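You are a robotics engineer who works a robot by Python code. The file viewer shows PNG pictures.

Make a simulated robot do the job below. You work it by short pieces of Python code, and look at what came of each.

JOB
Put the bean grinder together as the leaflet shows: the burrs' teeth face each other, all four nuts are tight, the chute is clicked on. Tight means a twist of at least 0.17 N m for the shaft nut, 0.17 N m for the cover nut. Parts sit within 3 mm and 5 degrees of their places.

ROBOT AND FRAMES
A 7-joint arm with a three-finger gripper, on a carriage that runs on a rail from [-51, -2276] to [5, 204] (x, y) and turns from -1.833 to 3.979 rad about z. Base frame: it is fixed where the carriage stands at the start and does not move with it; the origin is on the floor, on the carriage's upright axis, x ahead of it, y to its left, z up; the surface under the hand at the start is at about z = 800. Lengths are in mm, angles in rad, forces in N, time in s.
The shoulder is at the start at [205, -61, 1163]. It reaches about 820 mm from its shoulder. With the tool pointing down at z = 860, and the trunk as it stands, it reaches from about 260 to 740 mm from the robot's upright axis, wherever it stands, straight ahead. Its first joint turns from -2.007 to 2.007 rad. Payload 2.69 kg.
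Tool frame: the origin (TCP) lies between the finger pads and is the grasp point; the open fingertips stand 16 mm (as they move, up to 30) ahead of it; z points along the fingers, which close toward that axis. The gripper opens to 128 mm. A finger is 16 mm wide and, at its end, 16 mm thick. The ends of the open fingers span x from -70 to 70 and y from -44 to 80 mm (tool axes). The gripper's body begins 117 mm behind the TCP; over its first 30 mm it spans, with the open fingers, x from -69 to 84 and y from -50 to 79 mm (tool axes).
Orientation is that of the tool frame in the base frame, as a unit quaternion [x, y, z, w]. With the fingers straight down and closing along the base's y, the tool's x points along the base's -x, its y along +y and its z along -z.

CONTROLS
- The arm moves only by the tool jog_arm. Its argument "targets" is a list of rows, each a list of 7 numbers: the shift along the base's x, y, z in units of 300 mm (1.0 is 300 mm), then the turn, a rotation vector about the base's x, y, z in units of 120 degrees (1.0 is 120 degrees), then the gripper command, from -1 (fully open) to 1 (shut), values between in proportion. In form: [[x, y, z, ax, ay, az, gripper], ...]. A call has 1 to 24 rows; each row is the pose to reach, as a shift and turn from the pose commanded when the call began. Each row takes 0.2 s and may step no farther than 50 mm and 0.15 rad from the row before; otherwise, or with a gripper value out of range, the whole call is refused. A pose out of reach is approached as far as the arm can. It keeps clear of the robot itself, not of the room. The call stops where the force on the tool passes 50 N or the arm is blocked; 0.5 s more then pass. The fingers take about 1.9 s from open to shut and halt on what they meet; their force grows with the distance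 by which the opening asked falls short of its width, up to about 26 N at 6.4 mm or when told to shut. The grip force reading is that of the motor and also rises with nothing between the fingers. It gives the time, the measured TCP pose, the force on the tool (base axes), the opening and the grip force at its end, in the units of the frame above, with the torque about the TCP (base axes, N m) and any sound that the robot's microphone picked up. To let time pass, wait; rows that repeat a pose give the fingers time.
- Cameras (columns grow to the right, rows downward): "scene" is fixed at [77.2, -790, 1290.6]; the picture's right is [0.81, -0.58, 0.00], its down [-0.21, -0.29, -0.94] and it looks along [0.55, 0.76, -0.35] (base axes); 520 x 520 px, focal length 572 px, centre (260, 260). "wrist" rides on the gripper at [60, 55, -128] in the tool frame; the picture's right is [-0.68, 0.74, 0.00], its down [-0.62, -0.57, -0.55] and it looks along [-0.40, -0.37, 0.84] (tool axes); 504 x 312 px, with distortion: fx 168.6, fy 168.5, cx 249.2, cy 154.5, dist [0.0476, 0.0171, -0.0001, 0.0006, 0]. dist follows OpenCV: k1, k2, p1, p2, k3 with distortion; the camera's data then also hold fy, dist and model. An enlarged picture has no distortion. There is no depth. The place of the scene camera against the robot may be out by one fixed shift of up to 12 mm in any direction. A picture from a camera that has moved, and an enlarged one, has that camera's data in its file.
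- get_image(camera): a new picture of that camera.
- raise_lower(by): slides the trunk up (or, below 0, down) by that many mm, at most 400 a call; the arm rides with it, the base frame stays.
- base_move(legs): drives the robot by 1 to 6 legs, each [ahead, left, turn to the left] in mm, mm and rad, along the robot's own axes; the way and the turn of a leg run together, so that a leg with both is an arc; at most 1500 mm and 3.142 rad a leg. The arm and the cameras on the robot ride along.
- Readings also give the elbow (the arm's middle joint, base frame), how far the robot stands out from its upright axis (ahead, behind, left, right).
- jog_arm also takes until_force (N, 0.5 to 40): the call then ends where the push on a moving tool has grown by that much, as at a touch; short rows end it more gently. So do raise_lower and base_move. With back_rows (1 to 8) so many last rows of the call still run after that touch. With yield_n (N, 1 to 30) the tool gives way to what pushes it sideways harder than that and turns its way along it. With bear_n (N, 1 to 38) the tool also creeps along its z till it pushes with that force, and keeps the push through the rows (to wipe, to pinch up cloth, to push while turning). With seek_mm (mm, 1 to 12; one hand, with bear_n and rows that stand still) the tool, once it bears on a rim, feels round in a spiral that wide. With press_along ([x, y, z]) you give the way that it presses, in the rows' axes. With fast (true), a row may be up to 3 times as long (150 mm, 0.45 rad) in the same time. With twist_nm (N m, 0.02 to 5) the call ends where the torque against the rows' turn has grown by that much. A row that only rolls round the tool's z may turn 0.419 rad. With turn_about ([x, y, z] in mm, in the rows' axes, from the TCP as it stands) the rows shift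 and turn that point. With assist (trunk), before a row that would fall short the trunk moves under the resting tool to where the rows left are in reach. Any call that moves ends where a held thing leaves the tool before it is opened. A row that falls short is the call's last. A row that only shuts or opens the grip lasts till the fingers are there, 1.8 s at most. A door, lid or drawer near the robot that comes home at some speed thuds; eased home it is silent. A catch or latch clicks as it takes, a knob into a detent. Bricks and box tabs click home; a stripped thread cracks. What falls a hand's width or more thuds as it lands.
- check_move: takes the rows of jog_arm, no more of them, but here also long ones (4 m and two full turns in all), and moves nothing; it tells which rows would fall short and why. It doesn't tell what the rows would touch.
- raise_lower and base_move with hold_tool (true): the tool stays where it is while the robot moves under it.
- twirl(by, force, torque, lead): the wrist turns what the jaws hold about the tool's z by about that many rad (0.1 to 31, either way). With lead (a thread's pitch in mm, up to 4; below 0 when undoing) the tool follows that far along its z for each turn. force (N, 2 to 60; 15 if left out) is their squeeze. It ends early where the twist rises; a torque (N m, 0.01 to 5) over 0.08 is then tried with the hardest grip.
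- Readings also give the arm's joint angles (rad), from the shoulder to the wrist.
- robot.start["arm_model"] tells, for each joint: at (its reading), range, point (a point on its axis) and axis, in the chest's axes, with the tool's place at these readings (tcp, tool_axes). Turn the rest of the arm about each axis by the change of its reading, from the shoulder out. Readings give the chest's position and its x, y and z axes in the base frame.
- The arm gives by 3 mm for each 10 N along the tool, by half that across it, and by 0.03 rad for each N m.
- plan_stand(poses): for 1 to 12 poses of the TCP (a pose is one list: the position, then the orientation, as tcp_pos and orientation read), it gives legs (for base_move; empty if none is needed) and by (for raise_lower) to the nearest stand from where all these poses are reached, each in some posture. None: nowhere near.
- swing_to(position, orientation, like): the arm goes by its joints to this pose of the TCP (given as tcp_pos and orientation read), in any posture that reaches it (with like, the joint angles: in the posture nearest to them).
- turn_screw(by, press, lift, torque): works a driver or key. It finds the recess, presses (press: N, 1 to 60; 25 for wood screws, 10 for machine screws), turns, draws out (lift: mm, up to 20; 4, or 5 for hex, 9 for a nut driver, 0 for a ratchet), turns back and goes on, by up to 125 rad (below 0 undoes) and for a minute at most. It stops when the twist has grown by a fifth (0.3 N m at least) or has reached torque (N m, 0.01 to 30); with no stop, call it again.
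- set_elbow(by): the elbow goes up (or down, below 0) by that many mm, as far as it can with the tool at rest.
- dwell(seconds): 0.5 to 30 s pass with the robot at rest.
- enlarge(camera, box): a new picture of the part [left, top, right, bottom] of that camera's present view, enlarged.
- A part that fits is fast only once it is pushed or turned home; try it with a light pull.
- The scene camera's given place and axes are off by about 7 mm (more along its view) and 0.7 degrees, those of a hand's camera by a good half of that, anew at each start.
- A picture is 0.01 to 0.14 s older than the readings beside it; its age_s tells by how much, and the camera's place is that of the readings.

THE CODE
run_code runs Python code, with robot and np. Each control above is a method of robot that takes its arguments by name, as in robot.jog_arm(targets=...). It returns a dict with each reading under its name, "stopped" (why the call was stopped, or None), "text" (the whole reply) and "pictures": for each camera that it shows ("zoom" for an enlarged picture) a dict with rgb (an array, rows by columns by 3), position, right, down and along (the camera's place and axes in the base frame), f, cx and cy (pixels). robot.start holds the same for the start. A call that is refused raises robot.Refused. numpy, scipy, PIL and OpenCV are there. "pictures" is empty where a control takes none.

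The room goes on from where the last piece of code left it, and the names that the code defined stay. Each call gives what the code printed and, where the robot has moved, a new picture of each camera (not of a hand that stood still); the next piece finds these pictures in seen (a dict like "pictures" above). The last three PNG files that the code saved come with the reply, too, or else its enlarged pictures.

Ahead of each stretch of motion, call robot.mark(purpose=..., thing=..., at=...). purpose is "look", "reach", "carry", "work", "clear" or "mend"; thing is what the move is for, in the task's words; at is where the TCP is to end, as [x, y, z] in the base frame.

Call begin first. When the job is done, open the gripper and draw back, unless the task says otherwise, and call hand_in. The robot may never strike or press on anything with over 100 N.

Request:
begin()

```text
The code runs in /workdir/runs/start0.
clock: 0.0
tcp_pos: [482.1, -36.8, 1228.6]
orientation: [0.0, 1.0, 0.001, -0.001]
wrist_force: [-0.4, -0.3, 0.7]
wrist_torque: [0.0, 0.01, 0.0]
grip_width: 127.8
grip_force: 0.1
joint angles: [0.401, -0.489, 0.038, 1.513, -0.628, 1.937, -0.541]
elbow: [251.6, -57.5, 1468.7]
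trunk travel left (down, up): [-800.0, 190.0]
robot x, y, heading: [-0.2, -0.5, 0.0]
stands out: [562.0, 218.0, 416.0, 2488.0]
chest position: [0.6, 0.4, 1183.2]
chest axes: [[1.0, 0.0, 0.0], [0.0, 1.0, 0.0], [0.0, 0.0, 1.0]]
at 0 s; pictures: scene, wrist
```

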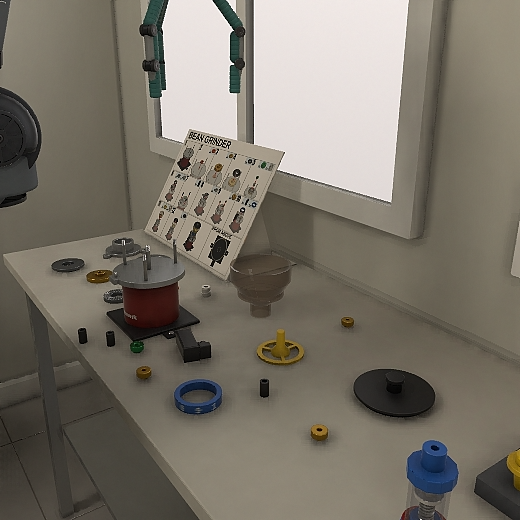

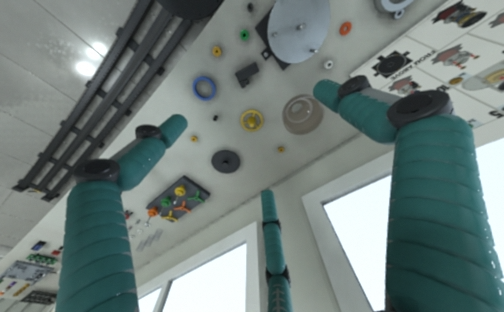

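```python
from PIL import Image
import json
print({k:(v if k!='pictures' else None) for k,v in robot.start.items()})
for k,v in robot.start['pictures'].items(): print(k,{a:(b if a!='rgb' else b.shape) for a,b in v.items()})
def save(p,name,scale=1):
    im=Image.fromarray(p['rgb'] if isinstance(p,dict) else p)
    if scale!=1: im=im.resize((int(im.width*scale),int(im.height*scale)),Image.LANCZOS)
    im.save(name)
def zoom(cam,box,name=None,scale=1):
    r=robot.enlarge(camera=cam,box=box)
    p=r['pictures']['zoom']
    if name: save(p,name,scale)
    return p
z=zoom('scene',[135,120,295,280],'leaf.png',2)
print(z['rgb'].shape,{a:b for a,b in z.items() if a!='rgb'})
z=zoom('scene',[40,220,240,420],'p1.png',2)
z=zoom('scene',[220,240,450,470],'p2.png',2)
```

```text
{'stopped': None, 'text': 'clock: 0.0\ntcp_pos: [482.1, -36.8, 1228.6]\norientation: [0.0, 1.0, 0.001, -0.001]\nwrist_force: [-0.4, -0.3, 0.7]\nwrist_torque: [0.0, 0.01, 0.0]\ngrip_width: 127.8\ngrip_force: 0.1\njoint angles: [0.401, -0.489, 0.038, 1.513, -0.628, 1.937, -0.541]\nelbow: [251.6, -57.5, 1468.7]\ntrunk travel left (down, up): [-800.0, 190.0]\nrobot x, y, heading: [-0.2, -0.5, 0.0]\nstands out: [562.0, 218.0, 416.0, 2488.0]\nchest position: [0.6, 0.4, 1183.2]\nchest axes: [[1.0, 0.0, 0.0], [0.0, 1.0, 0.0], [0.0, 0.0, 1.0]]', 'clock': 0.0, 'tcp_pos': [482.1, -36.8, 1228.6], 'orientation': [0.0, 1.0, 0.001, -0.001], 'wrist_force': [-0.4, -0.3, 0.7], 'wrist_torque': [0.0, 0.01, 0.0], 'grip_width': 127.8, 'grip_force': 0.1, 'joint angles': [0.401, -0.489, 0.038, 1.513, -0.628, 1.937, -0.541], 'elbow': [251.6, -57.5, 1468.7], 'trunk travel left (down, up)': [-800.0, 190.0], 'robot x, y, heading': [-0.2, -0.5, 0.0], 'stands out': [562.0, 218.0, 416.0, 2488.0], 'chest position': [0.6, 0.4, 1183.2], 'chest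 axes': [[1.0, 0.0, 0.0], [0.0, 1.0, 0.0], [0.0, 0.0, 1.0]], 'pictures': None, 'arm_model': {'at': [0.40143, -0.48852, 0.0391, 1.51337, -0.62884, 1.93679, -0.54175], 'range': [[-1.95477, 1.95477], [-2.35619, 2.35619], [-0.31416, 2.70526], [0.03491, 2.56563], [-2.86234, 2.86234], [-2.86234, 2.86234], [-3.00197, 3.00197]], 'point': [[60.0, 0.0, -100.0], [204.5, -61.4, -20.0], [204.5, -61.4, 0.0], [250.6, -57.3, 285.6], [324.3, -50.9, 322.1], [482.2, -37.1, 325.0], [482.2, -37.1, 255.0]], 'axis': [[0.0, 0.0, -1.0], [0.0, 0.0, -1.0], [-0.087, 0.9962, 0.0], [-0.087, 0.9962, 0.0], [0.996, 0.087, 0.0184], [0.4466, 0.742, -0.5], [0.0001, 0.0001, -1.0]], 'slides': [False, False, False, False, False, False, False], 'tcp': [482.2, -37.1, 45.0], 'tool_axes': [[-1.0, 0.0001, -0.0001], [0.0001, 1.0, 0.0001], [0.0001, 0.0001, -1.0]]}}
scene {'position': array([  77.2, -790. , 1290.6]), 'right': array([ 0.8122, -0.5834,  0.    ]), 'down': array([-0.2063, -0.2872, -0.9354]), 'along': array([ 0.5457,  0.7597, -0.3536]), 'f': 571.6, 'cx': 260.0, 'cy': 260.0, 'age_s': 0.025, 'rgb': (520, 520, 3)}
wrist {'position': array([ 421.9,   16.4, 1356. ]), 'right': array([0.6759, 0.737 , 0.0017]), 'down': array([ 0.6161, -0.5663,  0.5474]), 'along': array([ 0.4044, -0.3691, -0.8369]), 'f': 168.6, 'cx': 249.2, 'cy': 154.5, 'fy': 168.5, 'dist': array([ 0.0476,  0.0171, -0.0001,  0.0006,  0.    ]), 'model': 'radial', 'age_s': 0.047, 'rgb': (312, 504, 3)}
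(520, 520, 3) {'position': array([  77.2, -790. , 1290.6]), 'right': array([ 0.8122, -0.5834,  0.    ]), 'down': array([-0.2063, -0.2872, -0.9354]), 'along': array([ 0.5457,  0.7597, -0.3536]), 'f': 1857.5, 'cx': 406.2, 'cy': 455.0, 'age_s': 0.025}
at 0 s; pictures: leaf.png, p1.png, p2.png
```

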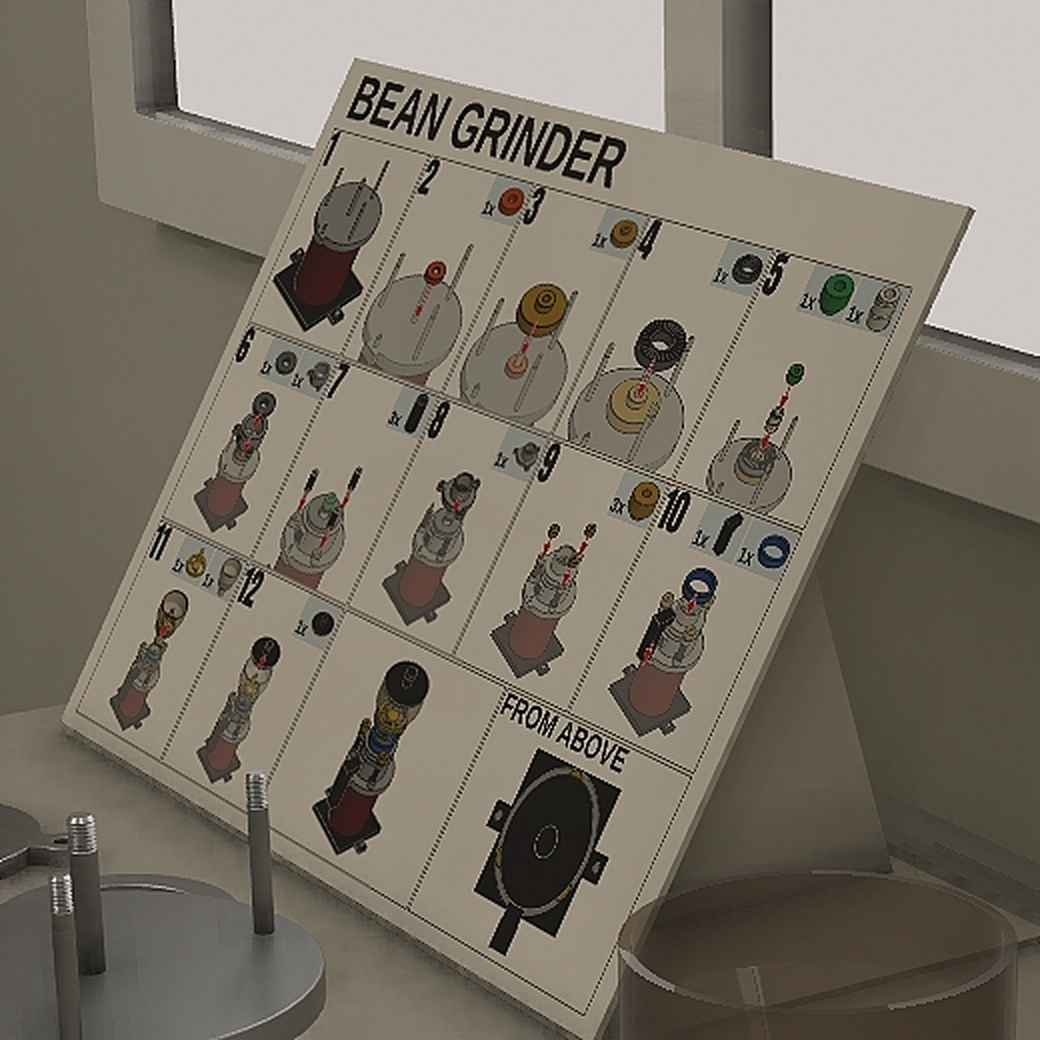

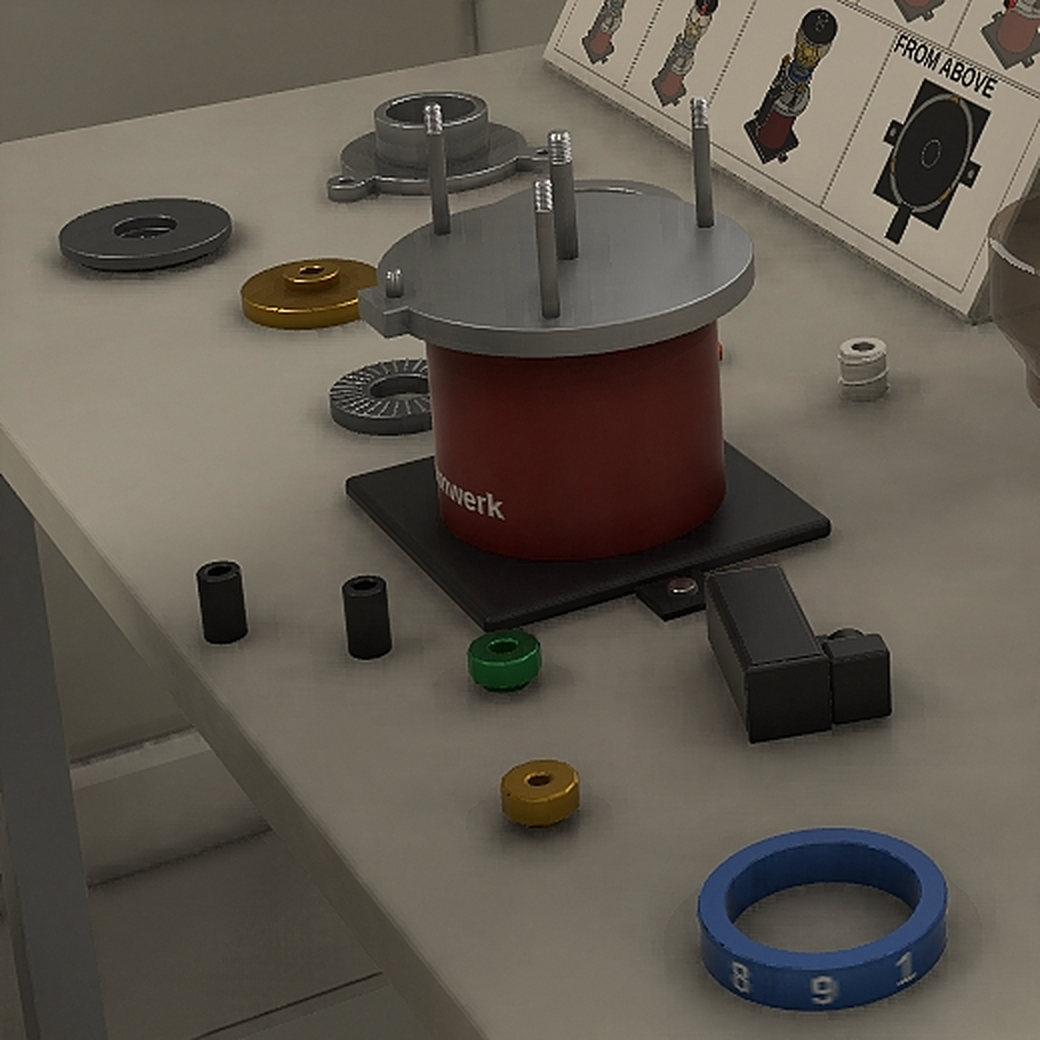

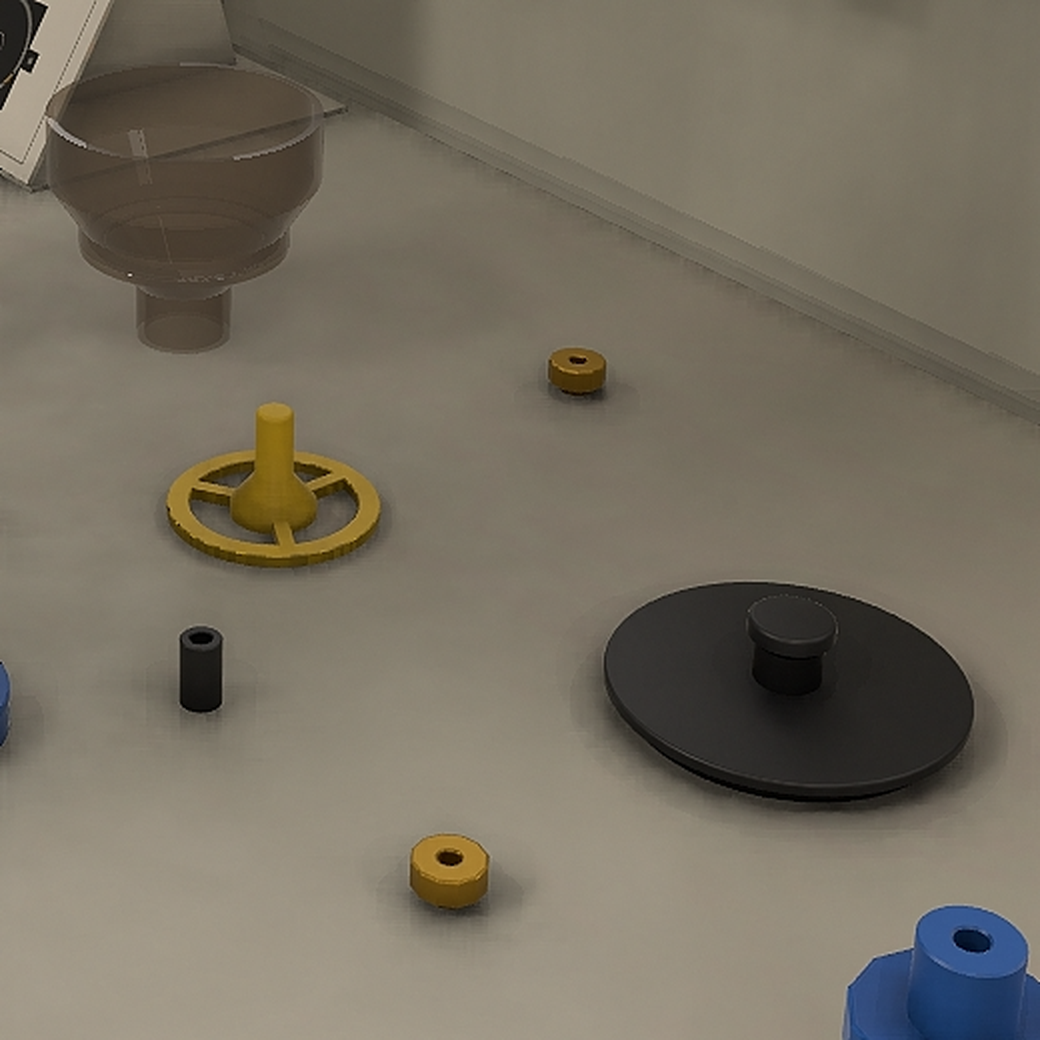

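```python
import cv2
# build a 6x mosaic of the leaflet
X0,Y0=140,125
def mosaic(cam,x0,y0,nx,ny,s=86):
    rows=[]
    for j in range(ny):
        row=[]
        for i in range(nx):
            row.append(zoom(cam,[x0+i*s,y0+j*s,x0+(i+1)*s,y0+(j+1)*s])['rgb'])
        rows.append(np.hstack(row))
    return np.vstack(rows)
M=mosaic('scene',X0,Y0,2,2,80)
k=520/80
def tl(p): return [(135+p[0]/6.5-X0)*k,(120+p[1]/6.5-Y0)*k]
src=np.float32([tl([357,58]),tl([974,209]),tl([595,1045]),tl([62,722])])
W,H=2000,1700
Hh=cv2.getPerspectiveTransform(src,np.float32([[0,0],[W,0],[W,H],[0,H]]))
L=cv2.warpPerspective(M,Hh,(W,H),flags=cv2.INTER_CUBIC)
L=np.clip(L*1.45,0,255).astype(np.uint8)
save(L[150:700,:],'l1.png');save(L[650:1200],'l2.png');save(L[1150:],'l3.png')
```

```text
at 0 s; pictures: l1.png, l2.png, l3.png
```

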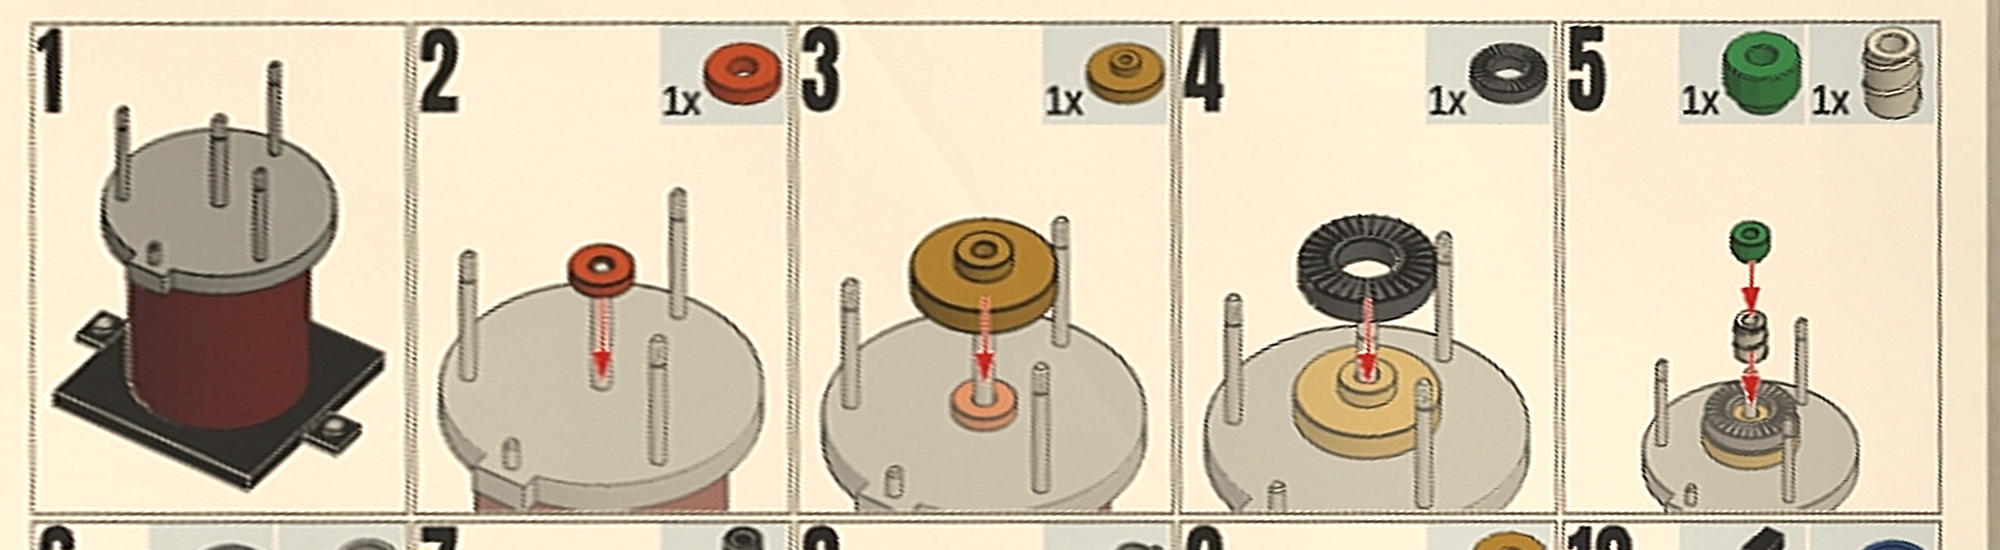

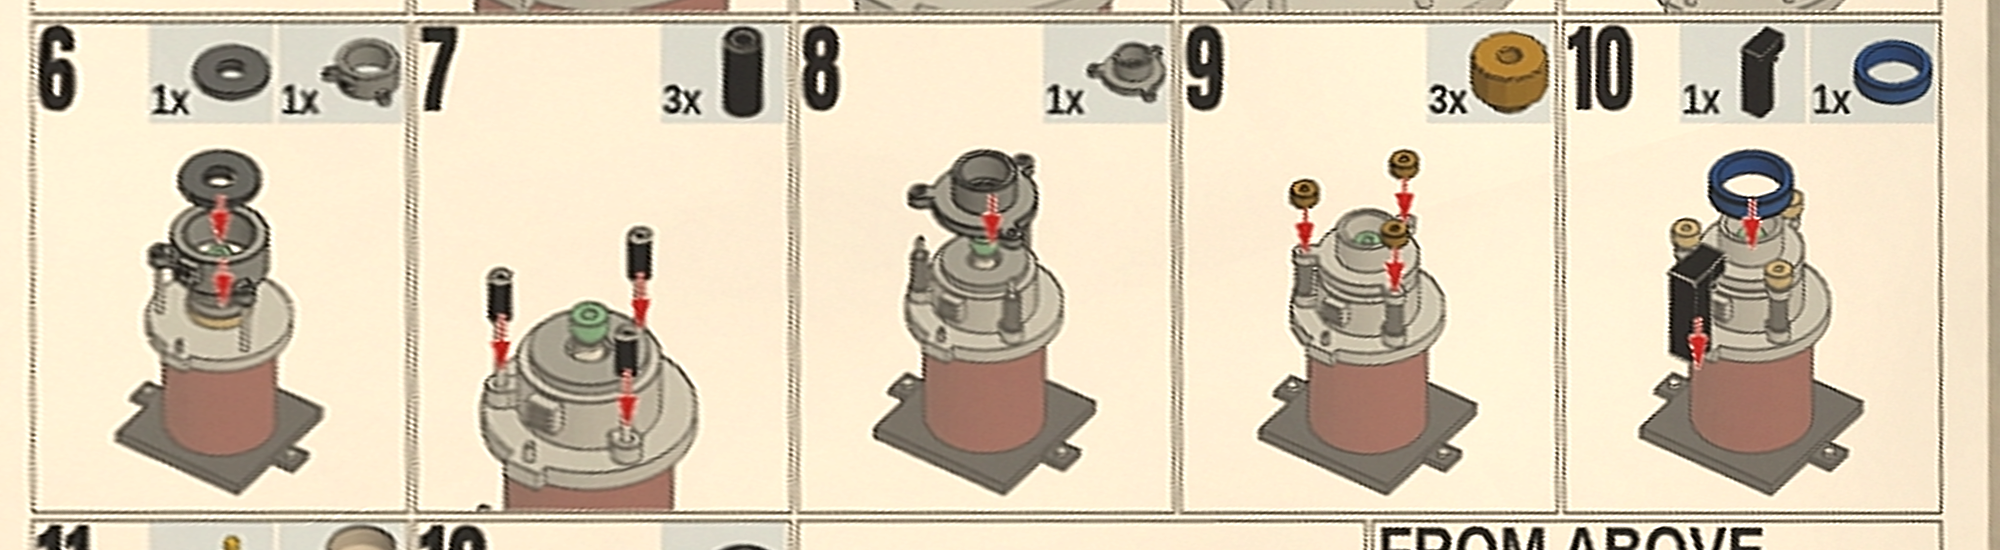

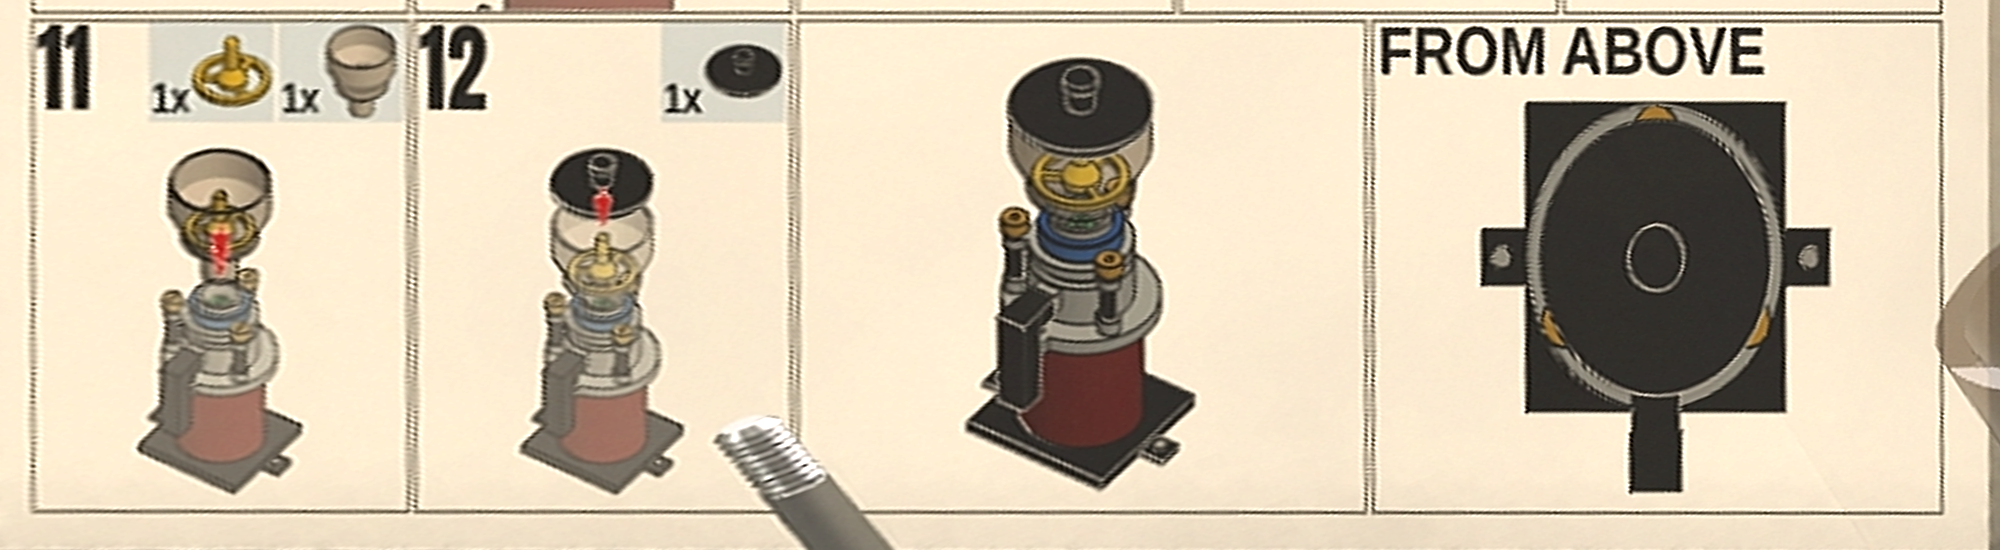

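```python
W,H=3500,2550
Hh=cv2.getPerspectiveTransform(src,np.float32([[0,0],[W,0],[W,H],[0,H]]))
L=cv2.warpPerspective(M,Hh,(W,H),flags=cv2.INTER_CUBIC)
L=np.clip(L*1.45,0,255).astype(np.uint8)
save(L[1000:1760,40:1420],'l1.png');save(np.hstack([L[1000:1760,2730:3420],L[1750:2510,1550:2300]]),'l2.png')
z=zoom('wrist',[170,0,430,190],'w1.png',2)
print(z['rgb'].shape,{a:b for a,b in z.items() if a!='rgb'})
```

```text
(313, 504, 3) {'position': array([ 421.9,   16.4, 1356. ]), 'right': array([0.6759, 0.737 , 0.0017]), 'down': array([ 0.6161, -0.5663,  0.5474]), 'along': array([ 0.4044, -0.3691, -0.8369]), 'f': 289.4, 'cx': 174.0, 'cy': 252.0, 'age_s': 0.047}
at 0 s; pictures: l1.png, l2.png, w1.png
```

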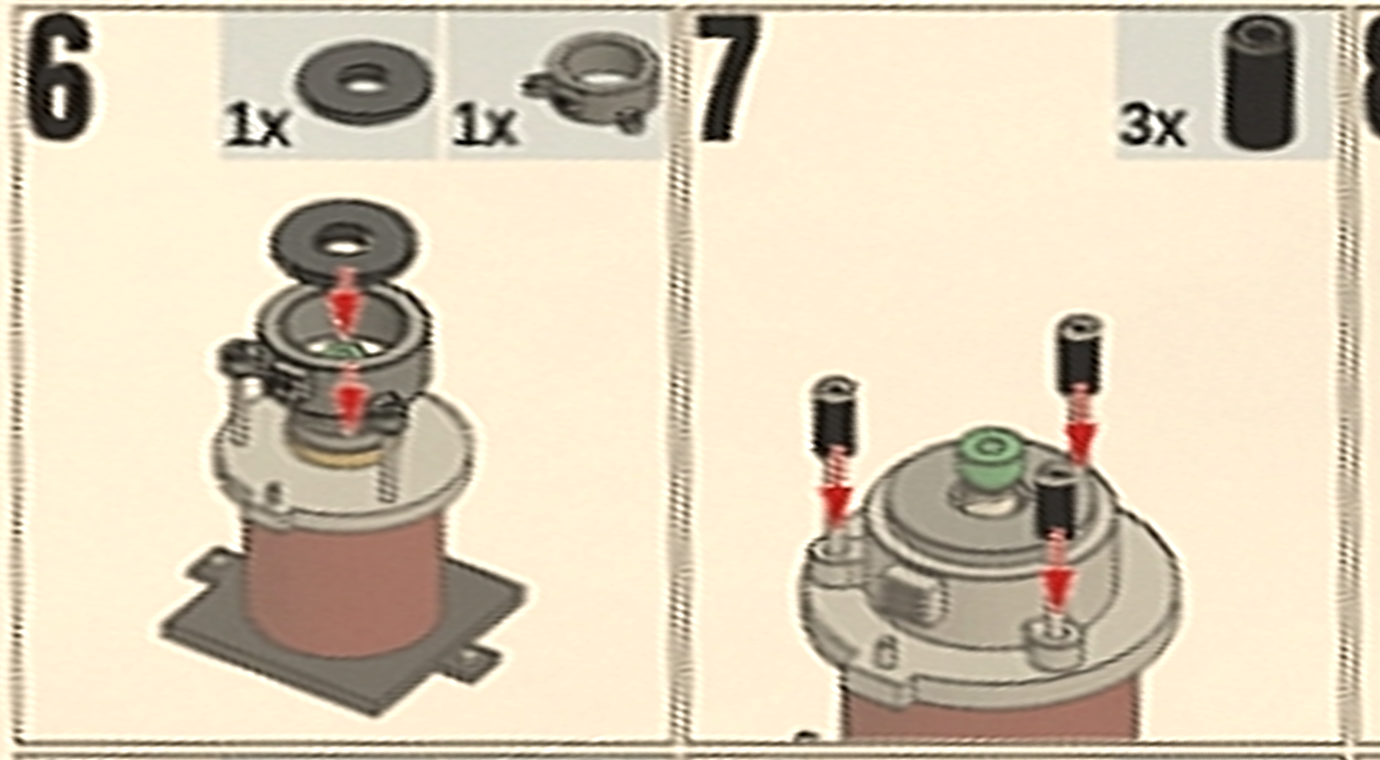

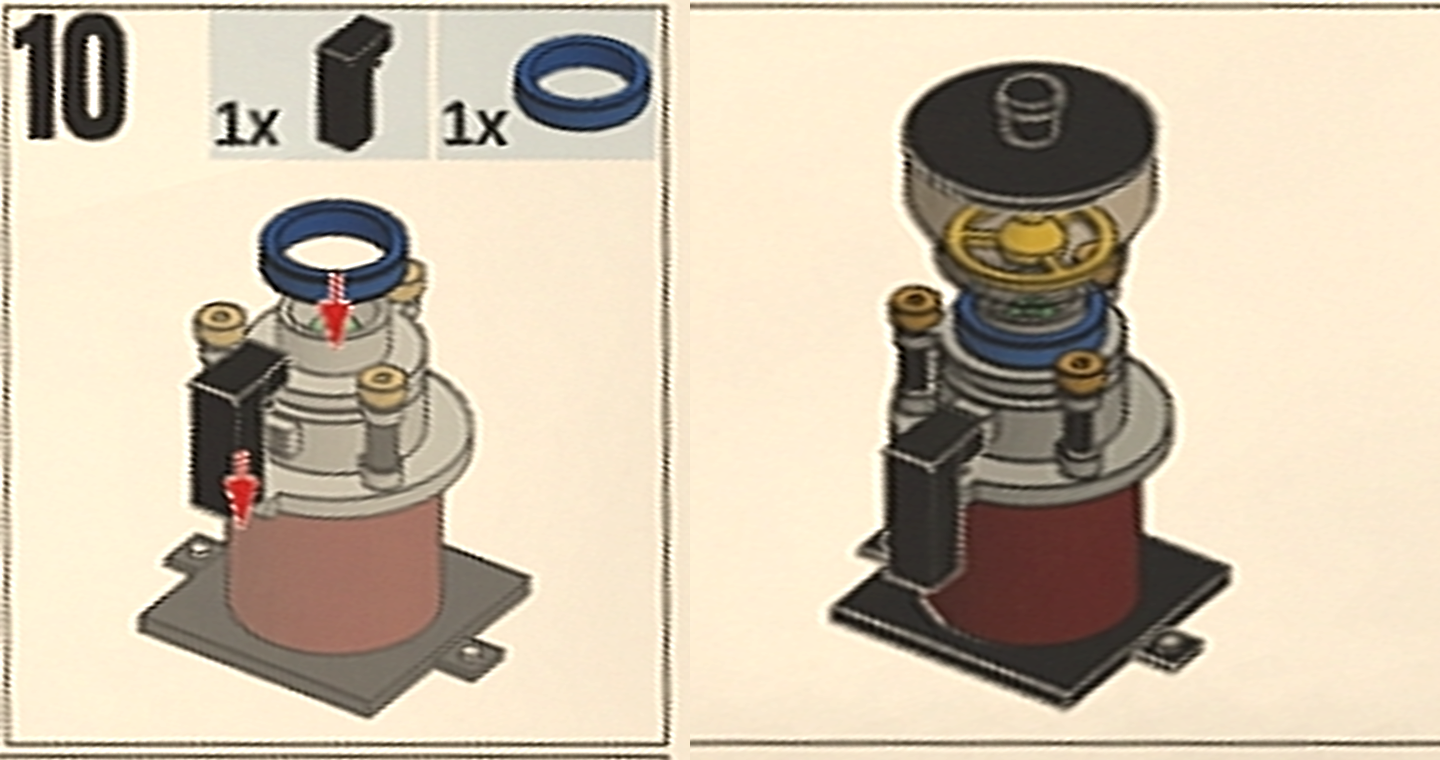

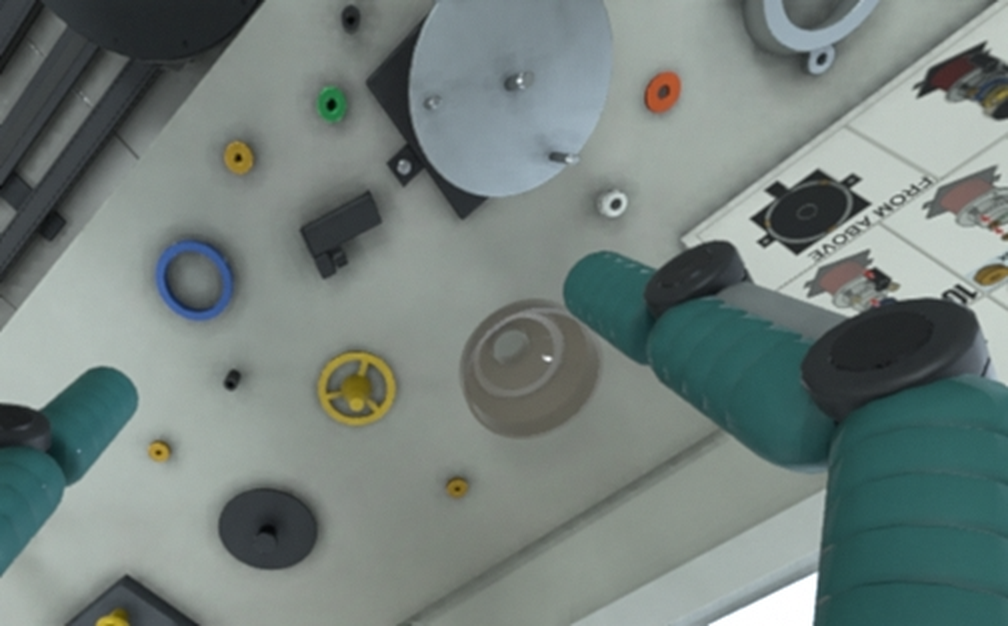

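```python
from scipy.spatial.transform import Rotation as Rot
from scipy.optimize import least_squares
from PIL import ImageDraw
import pickle, time
def proj(p,P):
    P=np.atleast_2d(np.array(P,float))-p['position']
    x=P@p['right'];y=P@p['down'];zz=P@p['along']
    x=x/zz;y=y/zz
    if 'dist' in p:
        k1,k2,p1,p2,k3=p['dist'];r2=x*x+y*y;c=1+k1*r2+k2*r2**2+k3*r2**3
        x,y=x*c+2*p1*x*y+p2*(r2+2*x*x),y*c+p1*(r2+2*y*y)+2*p2*x*y
    return np.stack([p['cx']+p['f']*x,p['cy']+p.get('fy',p['f'])*y],-1)
def ray(p,u,v):
    x=(u-p['cx'])/p['f'];y=(v-p['cy'])/p.get('fy',p['f'])
    if 'dist' in p:
        q=cv2.undistortPoints(np.array([[[x,y]]],float),np.eye(3),np.array(p['dist']))[0,0];x,y=q
    d=p['along']+x*p['right']+y*p['down'];return d/np.linalg.norm(d)
def onz(p,u,v,z):
    d=ray(p,u,v);return p['position']+d*(z-p['position'][2])/d[2]
def tri(obs):
    A=np.zeros((3,3));b=np.zeros(3)
    for p,u,v in obs:
        d=ray(p,u,v);Mx=np.eye(3)-np.outer(d,d);A+=Mx;b+=Mx@p['position']
    X=np.linalg.solve(A,b)
    return X,[float(np.linalg.norm(np.cross(X-p['position'],ray(p,u,v)))) for p,u,v in obs]
np.set_printoptions(precision=2,suppress=True,linewidth=150)
S0=robot.start['pictures']['scene'];W0=robot.start['pictures']['wrist']
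def smos(x0,y0,nx,ny,s=80):
    ps=[[zoom('scene',[x0+i*s,y0+j*s,x0+(i+1)*s,y0+(j+1)*s]) for i in range(nx)] for j in range(ny)]
    p=dict(ps[0][0]);p['rgb']=np.vstack([np.hstack([q['rgb'] for q in r]) for r in ps]);return p
SM=smos(40,215,5,3)
print(SM['rgb'].shape,SM['f'],SM['cx'],SM['cy'])
def crop(p,box,name=None,scale=1,gain=1,grid=50,pts=None,gamma=1):
    x0,y0,x1,y1=[int(b) for b in box]
    im=Image.fromarray(p['rgb']).crop((x0,y0,x1,y1))
    a=np.clip(255*(np.array(im)/255*gain)**gamma,0,255).astype(np.uint8)
    im=Image.fromarray(a).resize((int((x1-x0)*scale),int((y1-y0)*scale)),Image.BICUBIC)
    d=ImageDraw.Draw(im)
    if grid:
        for x in range((x0//grid+1)*grid,x1,grid):
            d.line([((x-x0)*scale,0),((x-x0)*scale,8)],fill=(255,255,0));d.text(((x-x0)*scale+2,8),str(x),fill=(255,255,0))
        for y in range((y0//grid+1)*grid,y1,grid):
            d.line([(0,(y-y0)*scale),(8,(y-y0)*scale)],fill=(255,255,0));d.text((10,(y-y0)*scale-5),str(y),fill=(255,255,0))
    if pts is not None:
        for u,v in pts:
            x=(u-x0)*scale;y=(v-y0)*scale
            d.ellipse([x-0.8,y-0.8,x+0.8,y+0.8],fill=(255,0,255))
    if name: im.save(name)
    return im
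crop(SM,[50,100,1050,800],'a.png',1.5,1.5)
crop(SM,[200,600,1250,1350],'b.png',1.4,1.5)
z1=zoom('wrist',[230,0,356,78]);z2=zoom('wrist',[320,0,446,78])
save(np.vstack([z1['rgb'],z2['rgb']]),'c.png',2)
```

```text
(1560, 2600, 3) 3715.1 1430.0 292.5
at 0 s; pictures: a.png, b.png, c.png
```

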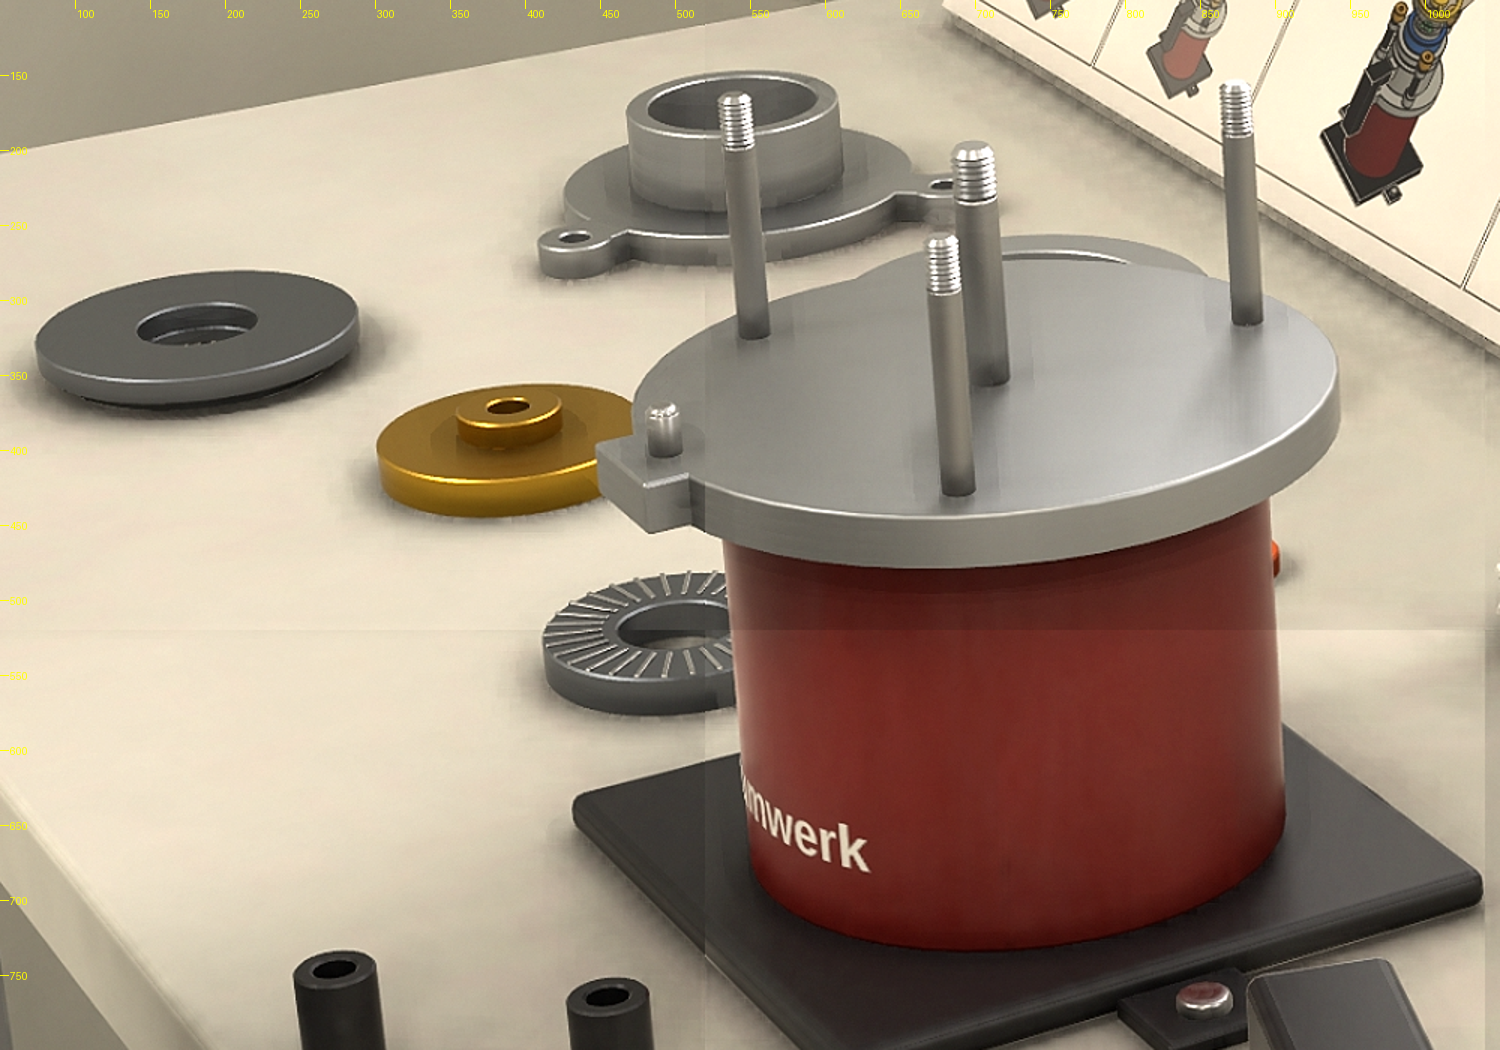

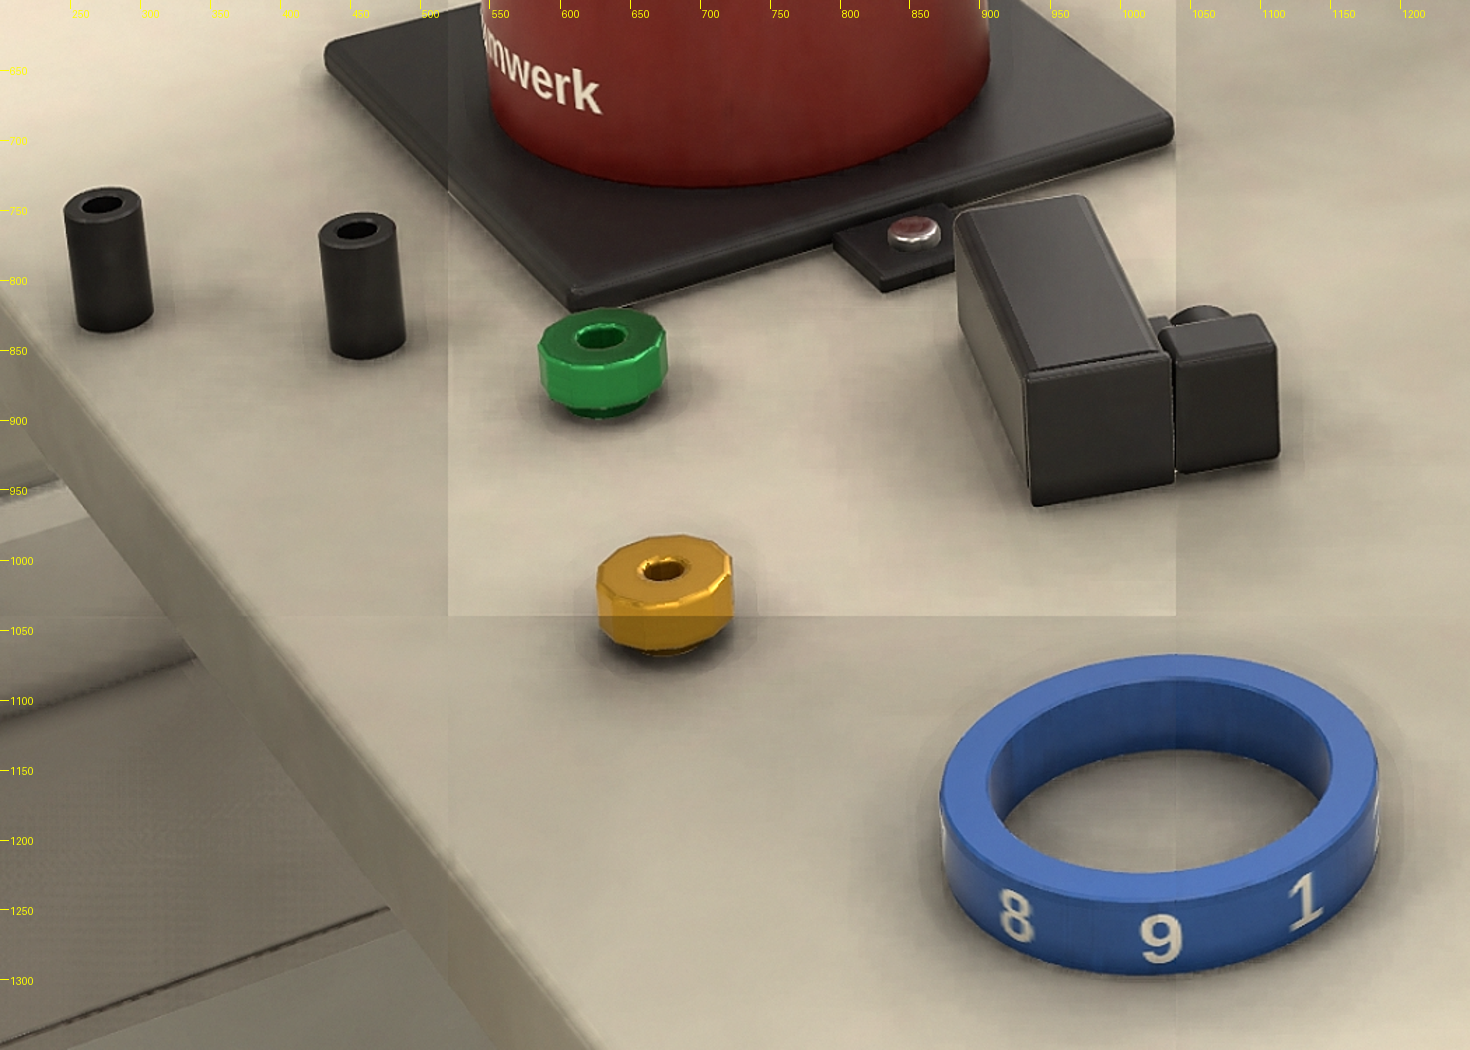

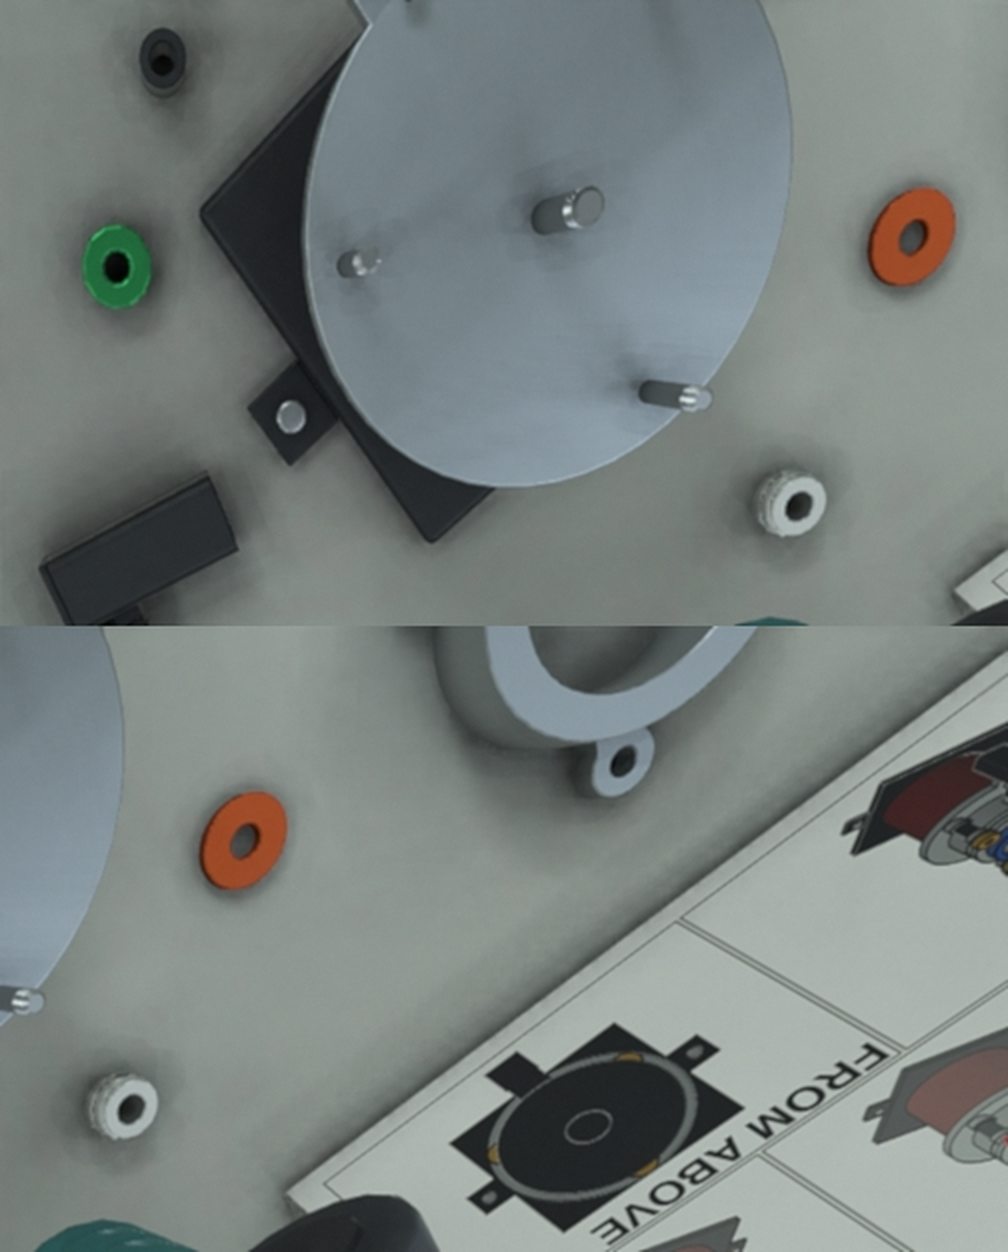

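```python
def wtiles(box=(0,0,504,312),w=84,h=52,ov=6):
    T=[]
    x0,y0,x1,y1=box
    nx=max(1,int(np.ceil((x1-x0-ov)/(w-ov))));ny=max(1,int(np.ceil((y1-y0-ov)/(h-ov))))
    for y in (np.linspace(y0,y1-h,ny) if ny>1 else [min(y0,312-h)]):
        for x in (np.linspace(x0,x1-w,nx) if nx>1 else [min(x0,504-w)]):
            T.append(zoom('wrist',[int(x),int(y),int(x)+w,int(y)+h]))
    return T
def compose(T,f=None):
    f=f or 1000.
    b=np.array([[(0-t['cx'])/t['f'],(0-t['cy'])/t['f'],(t['rgb'].shape[1]-t['cx'])/t['f'],(t['rgb'].shape[0]-t['cy'])/t['f']] for t in T])
    x0,y0=b[:,0].min(),b[:,1].min();x1,y1=b[:,2].max(),b[:,3].max()
    Wd,Hd=int((x1-x0)*f),int((y1-y0)*f)
    p={k:T[0][k] for k in('position','right','down','along')};p.update(f=f,cx=-x0*f,cy=-y0*f)
    acc=np.zeros((Hd,Wd,3),np.float32);wt=np.zeros((Hd,Wd),np.float32)
    for t in T:
        s=f/t['f'];A=np.array([[s,0,p['cx']-s*t['cx']+0.5*s-0.5],[0,s,p['cy']-s*t['cy']+0.5*s-0.5]])
        h,w=t['rgb'].shape[:2]
        m=np.minimum.outer(np.minimum(np.arange(h),np.arange(h)[::-1]),np.minimum(np.arange(w),np.arange(w)[::-1])).astype(np.float32).clip(0,25)+1e-3
        mm=cv2.warpAffine(m,A,(Wd,Hd))
        acc+=cv2.warpAffine(t['rgb'].astype(np.float32),A,(Wd,Hd),flags=cv2.INTER_CUBIC,borderMode=cv2.BORDER_REPLICATE)*mm[...,None];wt+=mm
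    p['rgb']=np.clip(acc/np.maximum(wt,1e-6)[...,None],0,255).astype(np.uint8)
    return p
def ortho(p,z,x0,x1,y0,y1,res=4,name=None,gain=1,grid=10,pts=None,gamma=1):
    # picture: right = +x, up = +y
    xs=x0+(np.arange(int((x1-x0)*res))+.5)/res;ys=y1-(np.arange(int((y1-y0)*res))+.5)/res
    X,Y=np.meshgrid(xs,ys)
    uv=proj(p,np.stack([X.ravel(),Y.ravel(),np.full(X.size,z)],1)).reshape(*X.shape,2).astype(np.float32)-0.5
    a=cv2.remap(p['rgb'],uv[...,0],uv[...,1],cv2.INTER_CUBIC)
    a=np.clip(255*(a/255*gain)**gamma,0,255).astype(np.uint8)
    im=Image.fromarray(a);d=ImageDraw.Draw(im)
    if grid:
        for x in np.arange(np.ceil(x0/grid)*grid,x1,grid):
            d.line([((x-x0)*res,0),((x-x0)*res,8)],fill=(255,255,0));d.text(((x-x0)*res+2,8),'%d'%x,fill=(255,255,0))
            for y in np.arange(np.ceil(y0/grid)*grid,y1,grid):
                d.point([((x-x0)*res,(y1-y)*res)],fill=(255,255,0))
        for y in np.arange(np.ceil(y0/grid)*grid,y1,grid):
            d.line([(0,(y1-y)*res),(8,(y1-y)*res)],fill=(255,255,0));d.text((10,(y1-y)*res-5),'%d'%y,fill=(255,255,0))
    if pts is not None:
        for q in pts:
            x=(q[0]-x0)*res;y=(y1-q[1])*res;d.ellipse([x-.8,y-.8,x+.8,y+.8],fill=(255,0,255))
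    if name: im.save(name)
    return im
t=time.time()
WM0=compose(wtiles((180,0,440,190)))
print(time.time()-t,WM0['rgb'].shape)
ortho(WM0,800,300,800,-400,320,res=2,name='a.png',gain=1.3,grid=50)
crop(SM,[950,150,1900,1150],'b.png',1.2,1.5)
```

```text
11.040637969970703 (1094, 1486, 3)
at 0 s; pictures: a.png, b.png
```

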